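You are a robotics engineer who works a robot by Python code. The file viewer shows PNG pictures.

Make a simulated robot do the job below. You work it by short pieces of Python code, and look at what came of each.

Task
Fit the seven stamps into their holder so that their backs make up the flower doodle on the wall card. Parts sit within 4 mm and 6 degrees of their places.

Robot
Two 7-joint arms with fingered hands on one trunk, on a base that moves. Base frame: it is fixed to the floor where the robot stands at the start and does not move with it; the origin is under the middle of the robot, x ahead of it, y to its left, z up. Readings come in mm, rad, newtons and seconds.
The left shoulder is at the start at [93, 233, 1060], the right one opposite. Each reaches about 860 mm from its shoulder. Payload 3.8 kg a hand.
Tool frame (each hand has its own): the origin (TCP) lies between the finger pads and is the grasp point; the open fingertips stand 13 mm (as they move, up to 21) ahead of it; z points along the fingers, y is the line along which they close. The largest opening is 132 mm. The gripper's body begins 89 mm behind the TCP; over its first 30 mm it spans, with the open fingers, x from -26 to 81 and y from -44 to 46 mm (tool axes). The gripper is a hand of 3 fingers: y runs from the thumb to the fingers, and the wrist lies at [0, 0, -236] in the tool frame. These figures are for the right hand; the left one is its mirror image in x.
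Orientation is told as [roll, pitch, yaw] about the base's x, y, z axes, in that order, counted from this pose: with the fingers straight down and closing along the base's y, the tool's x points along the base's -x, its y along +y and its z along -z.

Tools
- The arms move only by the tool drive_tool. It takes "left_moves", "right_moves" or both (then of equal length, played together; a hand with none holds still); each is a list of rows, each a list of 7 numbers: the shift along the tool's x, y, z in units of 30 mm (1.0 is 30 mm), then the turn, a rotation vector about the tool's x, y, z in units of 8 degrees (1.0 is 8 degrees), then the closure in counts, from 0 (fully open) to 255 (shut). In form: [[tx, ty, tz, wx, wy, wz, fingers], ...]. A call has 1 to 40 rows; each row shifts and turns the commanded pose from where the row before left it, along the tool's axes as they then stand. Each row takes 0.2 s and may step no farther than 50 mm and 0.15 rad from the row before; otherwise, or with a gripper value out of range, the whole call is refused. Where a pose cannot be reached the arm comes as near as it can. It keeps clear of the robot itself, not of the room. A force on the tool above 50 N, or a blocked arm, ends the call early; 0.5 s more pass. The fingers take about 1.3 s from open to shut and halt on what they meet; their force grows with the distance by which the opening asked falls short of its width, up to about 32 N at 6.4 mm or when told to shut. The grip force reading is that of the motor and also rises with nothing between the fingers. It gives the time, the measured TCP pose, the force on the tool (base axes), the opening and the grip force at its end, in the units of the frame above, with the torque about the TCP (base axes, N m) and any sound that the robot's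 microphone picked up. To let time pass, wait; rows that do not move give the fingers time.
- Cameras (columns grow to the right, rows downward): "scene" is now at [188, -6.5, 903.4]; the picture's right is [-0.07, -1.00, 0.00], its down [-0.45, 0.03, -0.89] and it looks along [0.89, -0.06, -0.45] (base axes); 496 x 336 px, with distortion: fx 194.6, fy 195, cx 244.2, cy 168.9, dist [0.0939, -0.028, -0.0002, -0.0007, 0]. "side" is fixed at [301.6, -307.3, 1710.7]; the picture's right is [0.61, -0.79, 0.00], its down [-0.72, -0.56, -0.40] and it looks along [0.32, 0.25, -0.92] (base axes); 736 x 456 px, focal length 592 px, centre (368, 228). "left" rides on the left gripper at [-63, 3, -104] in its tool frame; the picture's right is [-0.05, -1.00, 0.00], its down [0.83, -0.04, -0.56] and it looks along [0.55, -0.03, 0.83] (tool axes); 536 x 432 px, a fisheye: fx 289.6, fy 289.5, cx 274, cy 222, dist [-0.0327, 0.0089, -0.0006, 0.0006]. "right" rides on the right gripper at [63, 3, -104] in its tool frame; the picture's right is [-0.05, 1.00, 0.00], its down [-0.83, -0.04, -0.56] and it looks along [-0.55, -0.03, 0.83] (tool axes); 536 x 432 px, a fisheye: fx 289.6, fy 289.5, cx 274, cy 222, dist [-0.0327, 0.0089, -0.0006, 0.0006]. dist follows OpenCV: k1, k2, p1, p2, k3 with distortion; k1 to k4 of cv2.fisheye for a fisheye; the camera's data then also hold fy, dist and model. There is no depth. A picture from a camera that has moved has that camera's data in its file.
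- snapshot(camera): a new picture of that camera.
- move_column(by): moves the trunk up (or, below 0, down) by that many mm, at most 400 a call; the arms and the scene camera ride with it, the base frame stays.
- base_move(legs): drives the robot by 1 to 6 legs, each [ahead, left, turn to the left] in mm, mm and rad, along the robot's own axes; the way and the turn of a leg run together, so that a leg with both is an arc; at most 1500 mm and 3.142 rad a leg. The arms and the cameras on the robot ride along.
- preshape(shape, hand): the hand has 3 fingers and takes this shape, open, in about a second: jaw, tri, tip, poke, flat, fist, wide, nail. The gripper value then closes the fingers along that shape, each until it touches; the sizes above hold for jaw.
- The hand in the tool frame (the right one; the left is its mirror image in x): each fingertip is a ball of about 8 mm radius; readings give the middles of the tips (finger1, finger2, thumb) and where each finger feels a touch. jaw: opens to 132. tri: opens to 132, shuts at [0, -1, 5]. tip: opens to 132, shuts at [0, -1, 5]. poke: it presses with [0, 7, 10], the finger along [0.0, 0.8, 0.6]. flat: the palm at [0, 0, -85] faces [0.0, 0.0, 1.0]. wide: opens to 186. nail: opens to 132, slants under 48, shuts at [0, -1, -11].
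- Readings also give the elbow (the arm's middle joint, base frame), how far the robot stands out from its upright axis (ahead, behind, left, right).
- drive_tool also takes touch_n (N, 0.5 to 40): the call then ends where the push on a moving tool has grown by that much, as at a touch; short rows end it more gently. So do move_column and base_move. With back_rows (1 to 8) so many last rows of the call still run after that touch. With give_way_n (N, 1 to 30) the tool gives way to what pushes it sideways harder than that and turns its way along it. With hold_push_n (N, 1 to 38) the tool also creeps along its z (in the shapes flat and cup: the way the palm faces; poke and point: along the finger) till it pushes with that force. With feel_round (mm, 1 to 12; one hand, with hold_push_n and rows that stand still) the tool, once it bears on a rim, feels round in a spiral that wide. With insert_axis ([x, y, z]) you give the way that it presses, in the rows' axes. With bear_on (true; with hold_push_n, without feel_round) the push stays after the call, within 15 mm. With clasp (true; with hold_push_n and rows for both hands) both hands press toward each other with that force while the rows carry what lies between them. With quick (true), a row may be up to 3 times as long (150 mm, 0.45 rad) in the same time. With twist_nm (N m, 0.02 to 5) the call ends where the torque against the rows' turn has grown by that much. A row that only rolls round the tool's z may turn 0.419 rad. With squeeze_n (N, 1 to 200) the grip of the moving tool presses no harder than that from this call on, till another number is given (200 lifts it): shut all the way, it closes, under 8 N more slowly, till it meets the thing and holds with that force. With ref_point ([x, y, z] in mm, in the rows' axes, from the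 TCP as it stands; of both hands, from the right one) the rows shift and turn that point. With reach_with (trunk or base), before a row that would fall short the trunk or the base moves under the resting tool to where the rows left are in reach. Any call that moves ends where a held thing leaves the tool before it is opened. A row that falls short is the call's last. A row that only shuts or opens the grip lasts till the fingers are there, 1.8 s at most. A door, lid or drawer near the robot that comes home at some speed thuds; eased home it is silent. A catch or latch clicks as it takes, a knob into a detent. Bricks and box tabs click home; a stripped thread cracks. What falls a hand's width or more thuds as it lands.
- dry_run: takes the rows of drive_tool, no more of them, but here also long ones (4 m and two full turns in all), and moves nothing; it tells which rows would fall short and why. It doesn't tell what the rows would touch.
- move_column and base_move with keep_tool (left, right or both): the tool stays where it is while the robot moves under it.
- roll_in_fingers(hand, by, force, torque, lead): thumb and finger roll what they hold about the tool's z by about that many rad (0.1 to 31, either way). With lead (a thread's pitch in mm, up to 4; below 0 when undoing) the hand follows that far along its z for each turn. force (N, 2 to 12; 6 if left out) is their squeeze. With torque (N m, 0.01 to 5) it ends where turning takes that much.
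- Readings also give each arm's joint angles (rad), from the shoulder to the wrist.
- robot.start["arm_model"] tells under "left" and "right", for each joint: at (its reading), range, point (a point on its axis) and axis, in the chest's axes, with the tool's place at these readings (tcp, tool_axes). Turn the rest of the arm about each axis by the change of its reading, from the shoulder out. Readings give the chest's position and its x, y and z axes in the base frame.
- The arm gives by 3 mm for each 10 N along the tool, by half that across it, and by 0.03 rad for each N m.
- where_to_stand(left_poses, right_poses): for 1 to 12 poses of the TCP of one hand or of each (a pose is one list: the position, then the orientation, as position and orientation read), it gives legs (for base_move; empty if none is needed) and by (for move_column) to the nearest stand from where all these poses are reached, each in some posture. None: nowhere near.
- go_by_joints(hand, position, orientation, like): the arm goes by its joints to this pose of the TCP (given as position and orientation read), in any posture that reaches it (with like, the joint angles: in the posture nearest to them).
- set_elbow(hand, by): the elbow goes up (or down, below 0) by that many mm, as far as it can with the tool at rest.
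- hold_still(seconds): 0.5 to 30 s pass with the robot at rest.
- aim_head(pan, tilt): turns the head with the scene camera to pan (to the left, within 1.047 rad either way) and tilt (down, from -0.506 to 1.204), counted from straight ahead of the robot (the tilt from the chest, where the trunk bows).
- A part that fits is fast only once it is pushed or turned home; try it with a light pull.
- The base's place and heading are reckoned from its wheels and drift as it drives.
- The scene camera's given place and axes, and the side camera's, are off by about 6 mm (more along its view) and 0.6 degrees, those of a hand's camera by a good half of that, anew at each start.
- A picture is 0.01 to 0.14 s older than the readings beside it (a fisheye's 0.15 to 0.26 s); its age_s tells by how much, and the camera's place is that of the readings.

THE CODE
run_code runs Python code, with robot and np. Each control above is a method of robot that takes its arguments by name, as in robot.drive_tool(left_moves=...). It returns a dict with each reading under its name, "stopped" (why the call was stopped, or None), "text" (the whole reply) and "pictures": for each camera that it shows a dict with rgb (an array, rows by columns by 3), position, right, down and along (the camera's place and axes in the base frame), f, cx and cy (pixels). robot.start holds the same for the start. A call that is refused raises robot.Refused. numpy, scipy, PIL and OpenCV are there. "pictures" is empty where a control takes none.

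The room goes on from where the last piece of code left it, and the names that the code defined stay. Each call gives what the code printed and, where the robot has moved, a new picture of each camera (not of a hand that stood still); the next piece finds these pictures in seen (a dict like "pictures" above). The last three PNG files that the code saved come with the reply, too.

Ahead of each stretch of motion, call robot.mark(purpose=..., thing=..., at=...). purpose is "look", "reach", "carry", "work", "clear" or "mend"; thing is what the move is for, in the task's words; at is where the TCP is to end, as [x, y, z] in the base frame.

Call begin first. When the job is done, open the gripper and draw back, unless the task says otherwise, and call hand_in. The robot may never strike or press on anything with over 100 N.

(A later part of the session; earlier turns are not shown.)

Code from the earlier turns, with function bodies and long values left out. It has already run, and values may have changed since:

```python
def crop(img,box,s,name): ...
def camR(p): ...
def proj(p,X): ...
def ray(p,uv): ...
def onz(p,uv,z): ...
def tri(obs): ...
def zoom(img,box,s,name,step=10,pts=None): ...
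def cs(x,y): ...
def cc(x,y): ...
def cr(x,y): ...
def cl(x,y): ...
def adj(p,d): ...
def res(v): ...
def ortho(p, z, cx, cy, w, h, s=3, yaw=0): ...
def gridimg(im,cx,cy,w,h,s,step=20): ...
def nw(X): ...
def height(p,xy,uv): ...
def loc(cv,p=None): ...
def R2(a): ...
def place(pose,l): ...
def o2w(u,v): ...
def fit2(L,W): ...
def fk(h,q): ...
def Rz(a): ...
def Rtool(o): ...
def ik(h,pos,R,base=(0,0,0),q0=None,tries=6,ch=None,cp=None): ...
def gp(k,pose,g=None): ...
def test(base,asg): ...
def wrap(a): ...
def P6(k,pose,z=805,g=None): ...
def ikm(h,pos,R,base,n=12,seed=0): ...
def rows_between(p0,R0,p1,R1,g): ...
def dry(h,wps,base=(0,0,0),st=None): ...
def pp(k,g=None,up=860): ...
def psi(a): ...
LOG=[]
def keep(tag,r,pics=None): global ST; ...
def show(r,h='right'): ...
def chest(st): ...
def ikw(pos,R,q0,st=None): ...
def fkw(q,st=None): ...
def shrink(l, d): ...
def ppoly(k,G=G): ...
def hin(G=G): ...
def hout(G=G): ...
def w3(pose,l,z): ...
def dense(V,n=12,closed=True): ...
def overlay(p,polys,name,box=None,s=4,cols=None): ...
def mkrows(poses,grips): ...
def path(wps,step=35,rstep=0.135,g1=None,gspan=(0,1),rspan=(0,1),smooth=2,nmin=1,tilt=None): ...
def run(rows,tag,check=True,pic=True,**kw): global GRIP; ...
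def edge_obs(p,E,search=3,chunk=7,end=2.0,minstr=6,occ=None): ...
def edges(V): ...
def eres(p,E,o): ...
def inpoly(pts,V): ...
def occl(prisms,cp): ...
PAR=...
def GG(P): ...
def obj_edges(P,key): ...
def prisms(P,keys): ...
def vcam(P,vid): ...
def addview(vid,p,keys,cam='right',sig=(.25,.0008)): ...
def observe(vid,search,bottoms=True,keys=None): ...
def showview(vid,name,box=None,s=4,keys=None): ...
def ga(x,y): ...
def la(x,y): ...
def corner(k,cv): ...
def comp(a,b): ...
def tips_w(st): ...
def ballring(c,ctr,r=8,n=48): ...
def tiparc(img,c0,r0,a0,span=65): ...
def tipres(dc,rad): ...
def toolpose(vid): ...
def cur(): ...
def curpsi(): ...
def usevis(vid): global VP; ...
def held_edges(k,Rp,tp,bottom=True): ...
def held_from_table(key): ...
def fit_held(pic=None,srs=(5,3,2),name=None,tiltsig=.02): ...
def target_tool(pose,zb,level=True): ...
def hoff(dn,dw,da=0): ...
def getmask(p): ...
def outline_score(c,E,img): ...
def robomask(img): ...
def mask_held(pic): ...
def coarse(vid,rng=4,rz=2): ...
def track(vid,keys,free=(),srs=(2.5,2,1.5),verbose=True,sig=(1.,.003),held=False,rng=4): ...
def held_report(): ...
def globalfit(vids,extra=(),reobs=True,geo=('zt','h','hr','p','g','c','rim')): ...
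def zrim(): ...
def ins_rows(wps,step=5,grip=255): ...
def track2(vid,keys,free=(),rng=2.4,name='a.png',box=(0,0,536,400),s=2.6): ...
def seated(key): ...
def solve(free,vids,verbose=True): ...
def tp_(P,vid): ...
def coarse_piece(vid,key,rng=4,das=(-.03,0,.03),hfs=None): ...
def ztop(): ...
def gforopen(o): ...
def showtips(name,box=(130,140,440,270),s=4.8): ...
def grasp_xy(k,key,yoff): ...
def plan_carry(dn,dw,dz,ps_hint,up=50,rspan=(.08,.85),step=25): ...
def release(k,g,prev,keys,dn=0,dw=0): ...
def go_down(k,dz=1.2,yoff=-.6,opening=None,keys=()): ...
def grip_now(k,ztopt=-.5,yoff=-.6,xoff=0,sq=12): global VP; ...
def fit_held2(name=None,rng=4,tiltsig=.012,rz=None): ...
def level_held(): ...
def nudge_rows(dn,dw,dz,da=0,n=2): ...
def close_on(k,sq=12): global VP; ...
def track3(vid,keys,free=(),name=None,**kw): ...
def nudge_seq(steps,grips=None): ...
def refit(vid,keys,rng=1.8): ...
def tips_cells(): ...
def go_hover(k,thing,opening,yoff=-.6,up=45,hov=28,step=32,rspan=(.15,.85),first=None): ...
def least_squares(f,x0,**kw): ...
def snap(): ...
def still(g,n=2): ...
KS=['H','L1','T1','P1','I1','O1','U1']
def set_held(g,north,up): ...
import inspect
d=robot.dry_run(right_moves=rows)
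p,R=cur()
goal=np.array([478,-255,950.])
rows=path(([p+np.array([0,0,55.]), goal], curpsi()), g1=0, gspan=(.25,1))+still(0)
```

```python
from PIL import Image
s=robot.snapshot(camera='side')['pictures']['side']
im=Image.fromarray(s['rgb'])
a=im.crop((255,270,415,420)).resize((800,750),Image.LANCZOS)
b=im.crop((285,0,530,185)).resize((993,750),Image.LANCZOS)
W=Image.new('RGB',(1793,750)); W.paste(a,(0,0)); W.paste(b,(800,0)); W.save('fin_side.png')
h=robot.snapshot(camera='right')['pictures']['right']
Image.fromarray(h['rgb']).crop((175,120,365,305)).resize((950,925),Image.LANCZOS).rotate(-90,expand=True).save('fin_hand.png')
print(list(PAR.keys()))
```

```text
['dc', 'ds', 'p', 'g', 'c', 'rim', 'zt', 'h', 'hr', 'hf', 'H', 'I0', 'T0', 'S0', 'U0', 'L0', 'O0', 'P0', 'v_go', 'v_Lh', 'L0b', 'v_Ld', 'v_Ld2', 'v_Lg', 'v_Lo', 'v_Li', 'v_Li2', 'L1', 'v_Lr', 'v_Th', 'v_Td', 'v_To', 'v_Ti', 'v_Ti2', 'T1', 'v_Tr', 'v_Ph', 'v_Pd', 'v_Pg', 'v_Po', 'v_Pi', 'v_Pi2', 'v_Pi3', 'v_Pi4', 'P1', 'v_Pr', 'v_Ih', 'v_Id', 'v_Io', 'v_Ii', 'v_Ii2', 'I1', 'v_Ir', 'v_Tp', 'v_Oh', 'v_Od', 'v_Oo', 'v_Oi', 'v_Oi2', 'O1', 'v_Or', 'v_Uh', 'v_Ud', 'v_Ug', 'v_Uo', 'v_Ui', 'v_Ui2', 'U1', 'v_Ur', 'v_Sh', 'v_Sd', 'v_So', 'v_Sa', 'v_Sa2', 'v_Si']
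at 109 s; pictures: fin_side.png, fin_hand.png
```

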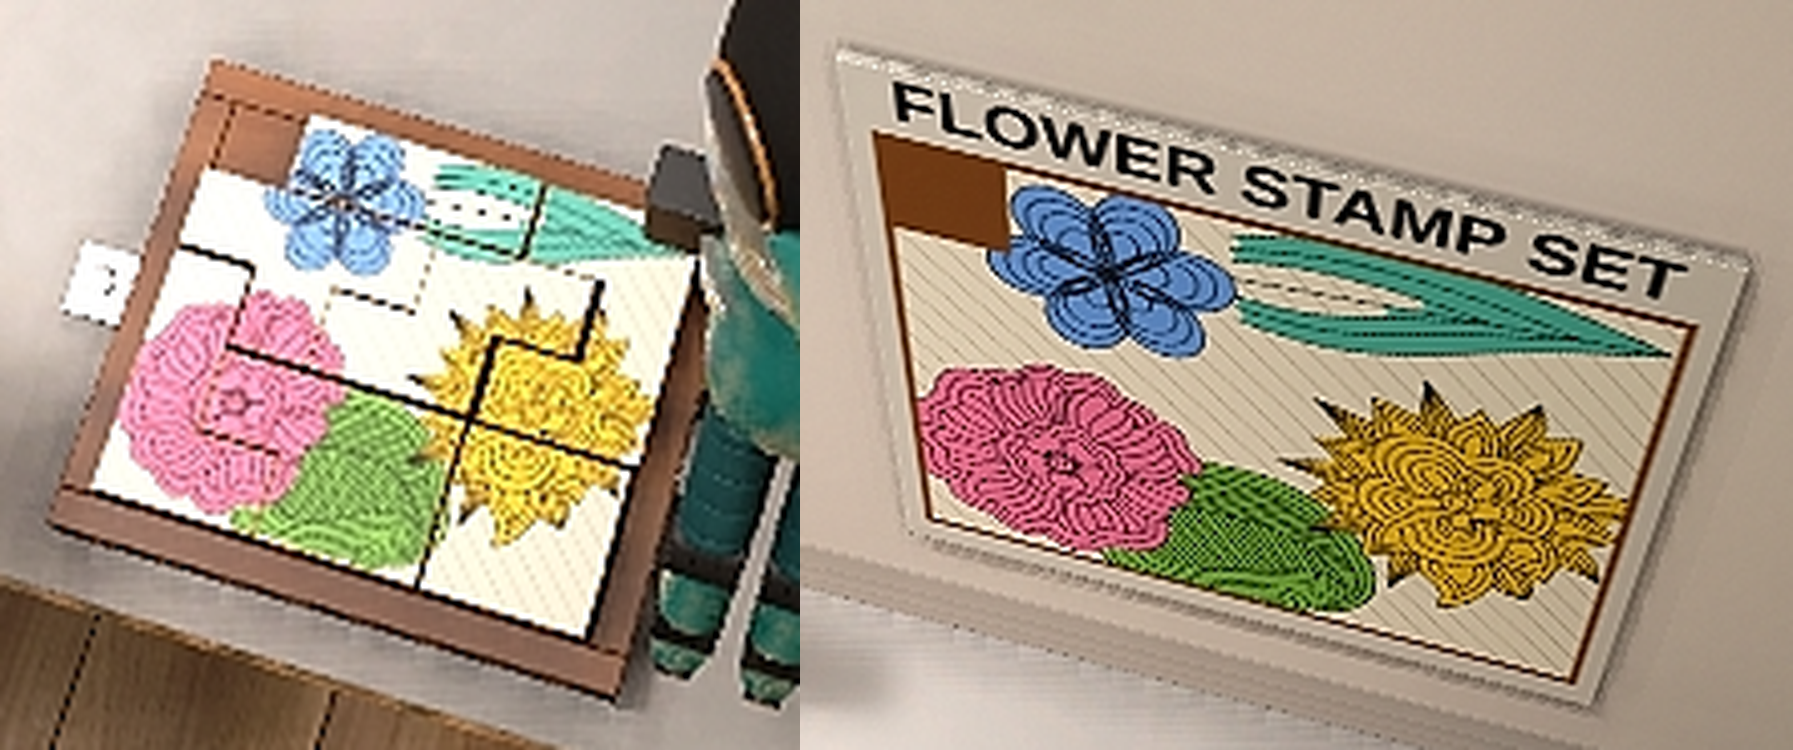

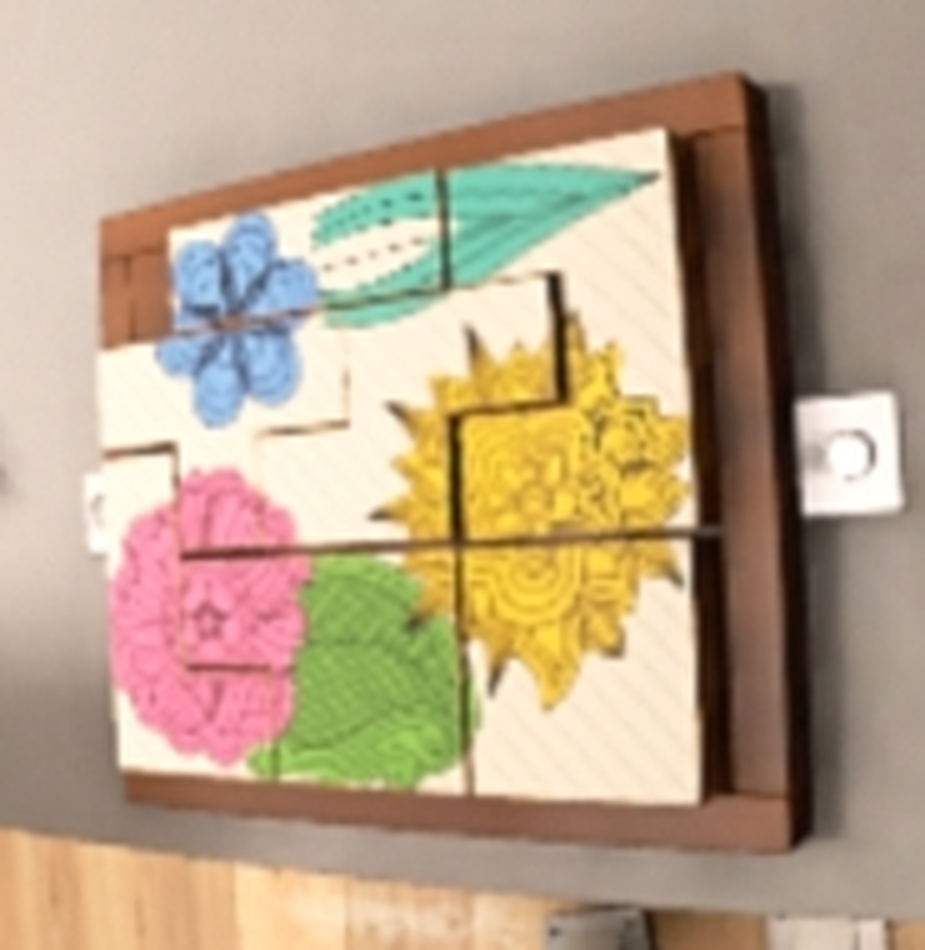

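```python
PAR['S1']=hoff(.3,.2)
try:
    track('F',KS)
    refit('F',['S1'])
    for k in KS[1:]+['S1']:
        print(k, seated(k))
    showview('F','a.png',(175,120,365,305),5)
except Exception as e:
    import traceback; traceback.print_exc()
sc=robot.snapshot(camera='scene')['pictures']['scene']
Image.fromarray(sc['rgb']).crop((350,125,496,220)).resize((1168,760),Image.LANCZOS).save('fin_scene.png')
```

```text
coarse [-0.8  1.6 -2. ] 56
v_F [ 0.0135 -0.9624  1.4908 -0.0027  0.0007 -0.0023] +- [0.415 0.378 0.165 0.001 0.001 0.001]
F {'H': (95, 0.15), 'L1': (33, 0.18), 'T1': (30, 0.42), 'P1': (33, 0.26), 'I1': (26, 0.16), 'O1': (28, 0.2), 'U1': (39, 0.18)}
coarse S1 [ 0.01 -0.6   1.8 ] 6.503745628808311 58
L1 north,west [-0.84  0.84] yaw -0.23 range n -0.9 -0.7 w 0.7 1.0
T1 north,west [ 1.08 -0.61] yaw 0.76 range n 0.6 1.6 w -0.9 -0.3
P1 north,west [-0.6   1.62] yaw -0.59 range n -1.0 -0.2 w 1.4 1.9
I1 north,west [1.12 0.23] yaw 0.09 range n 1.1 1.2 w 0.2 0.3
O1 north,west [-0.8   0.21] yaw 0.15 range n -0.9 -0.7 w 0.1 0.3
U1 north,west [ 0.13 -1.08] yaw 0.04 range n 0.1 0.1 w -1.1 -1.0
S1 north,west [0.49 0.89] yaw -0.27 range n 0.3 0.7 w 0.8 1.0
L1 north,west [-0.84  0.84] yaw -0.23 range n -0.9 -0.7 w 0.7 1.0
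L1 None
T1 north,west [ 1.08 -0.61] yaw 0.76 range n 0.6 1.6 w -0.9 -0.3
T1 None
P1 north,west [-0.6   1.62] yaw -0.59 range n -1.0 -0.2 w 1.4 1.9
P1 None
I1 north,west [1.12 0.23] yaw 0.09 range n 1.1 1.2 w 0.2 0.3
I1 None
O1 north,west [-0.8   0.21] yaw 0.15 range n -0.9 -0.7 w 0.1 0.3
O1 None
U1 north,west [ 0.13 -1.08] yaw 0.04 range n 0.1 0.1 w -1.1 -1.0
U1 None
S1 north,west [0.49 0.89] yaw -0.27 range n 0.3 0.7 w 0.8 1.0
S1 None
at 109 s; pictures: a.png, fin_scene.png
```

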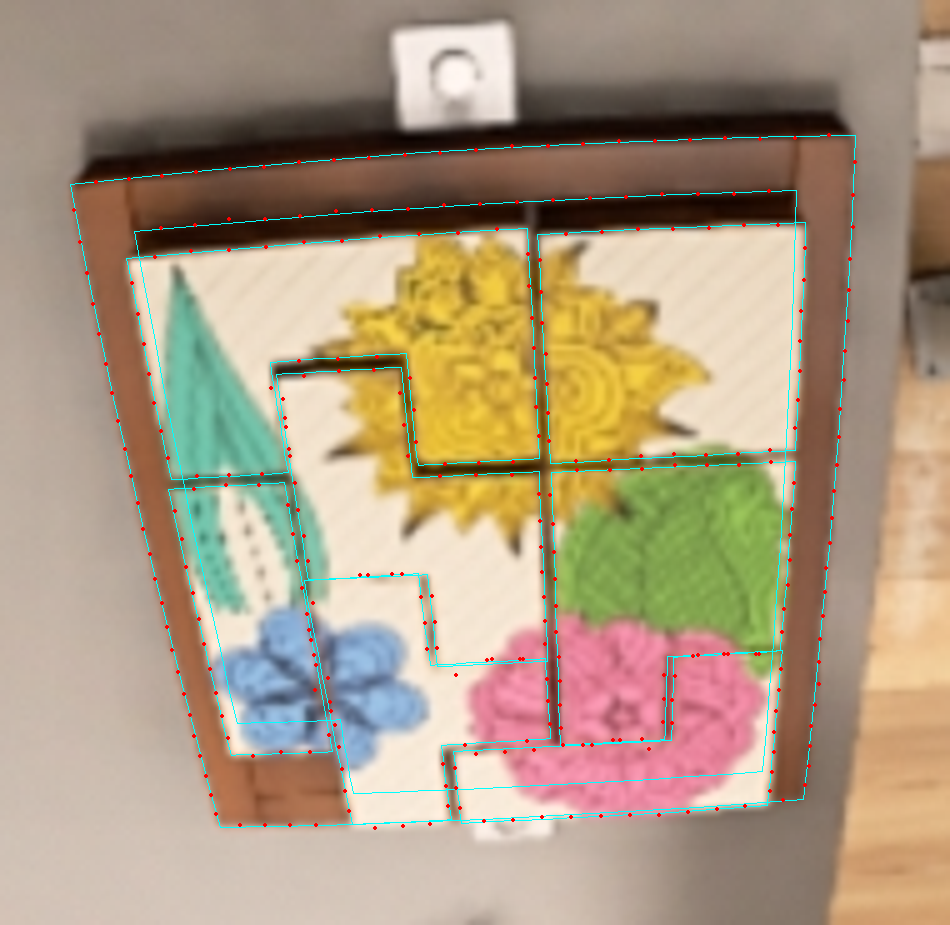

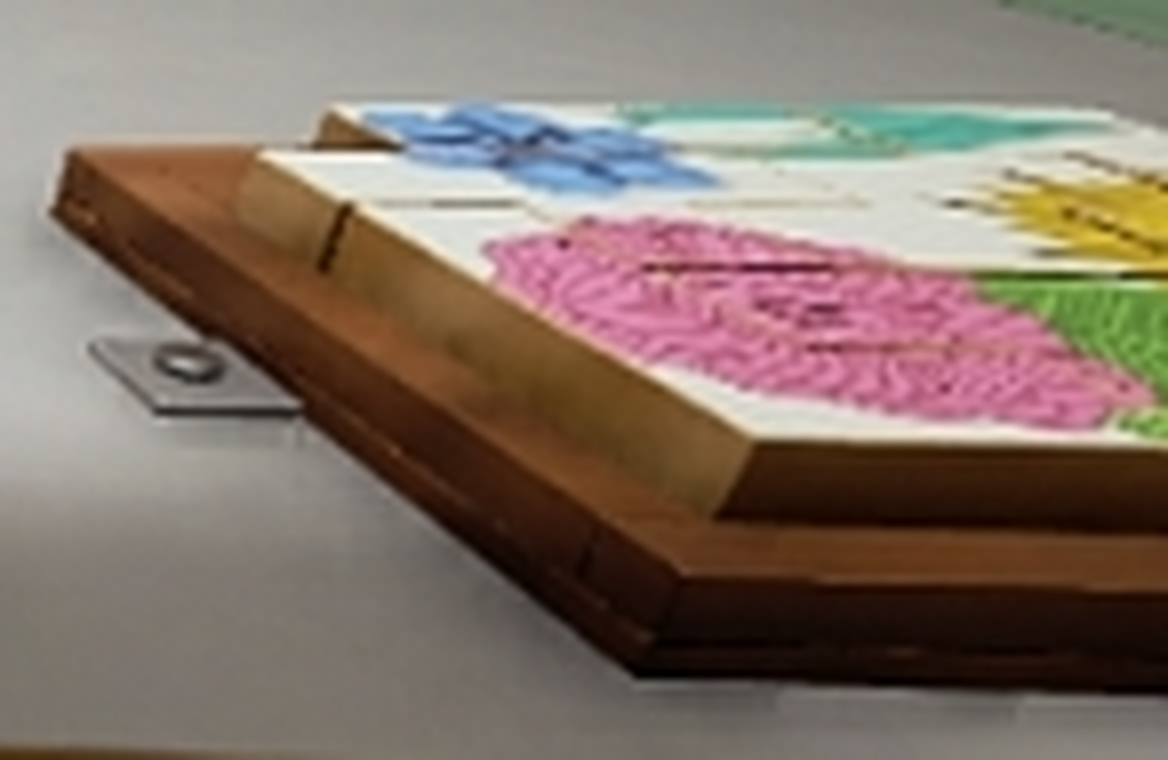

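Request:
hand_in()

```text
Handed in.
```

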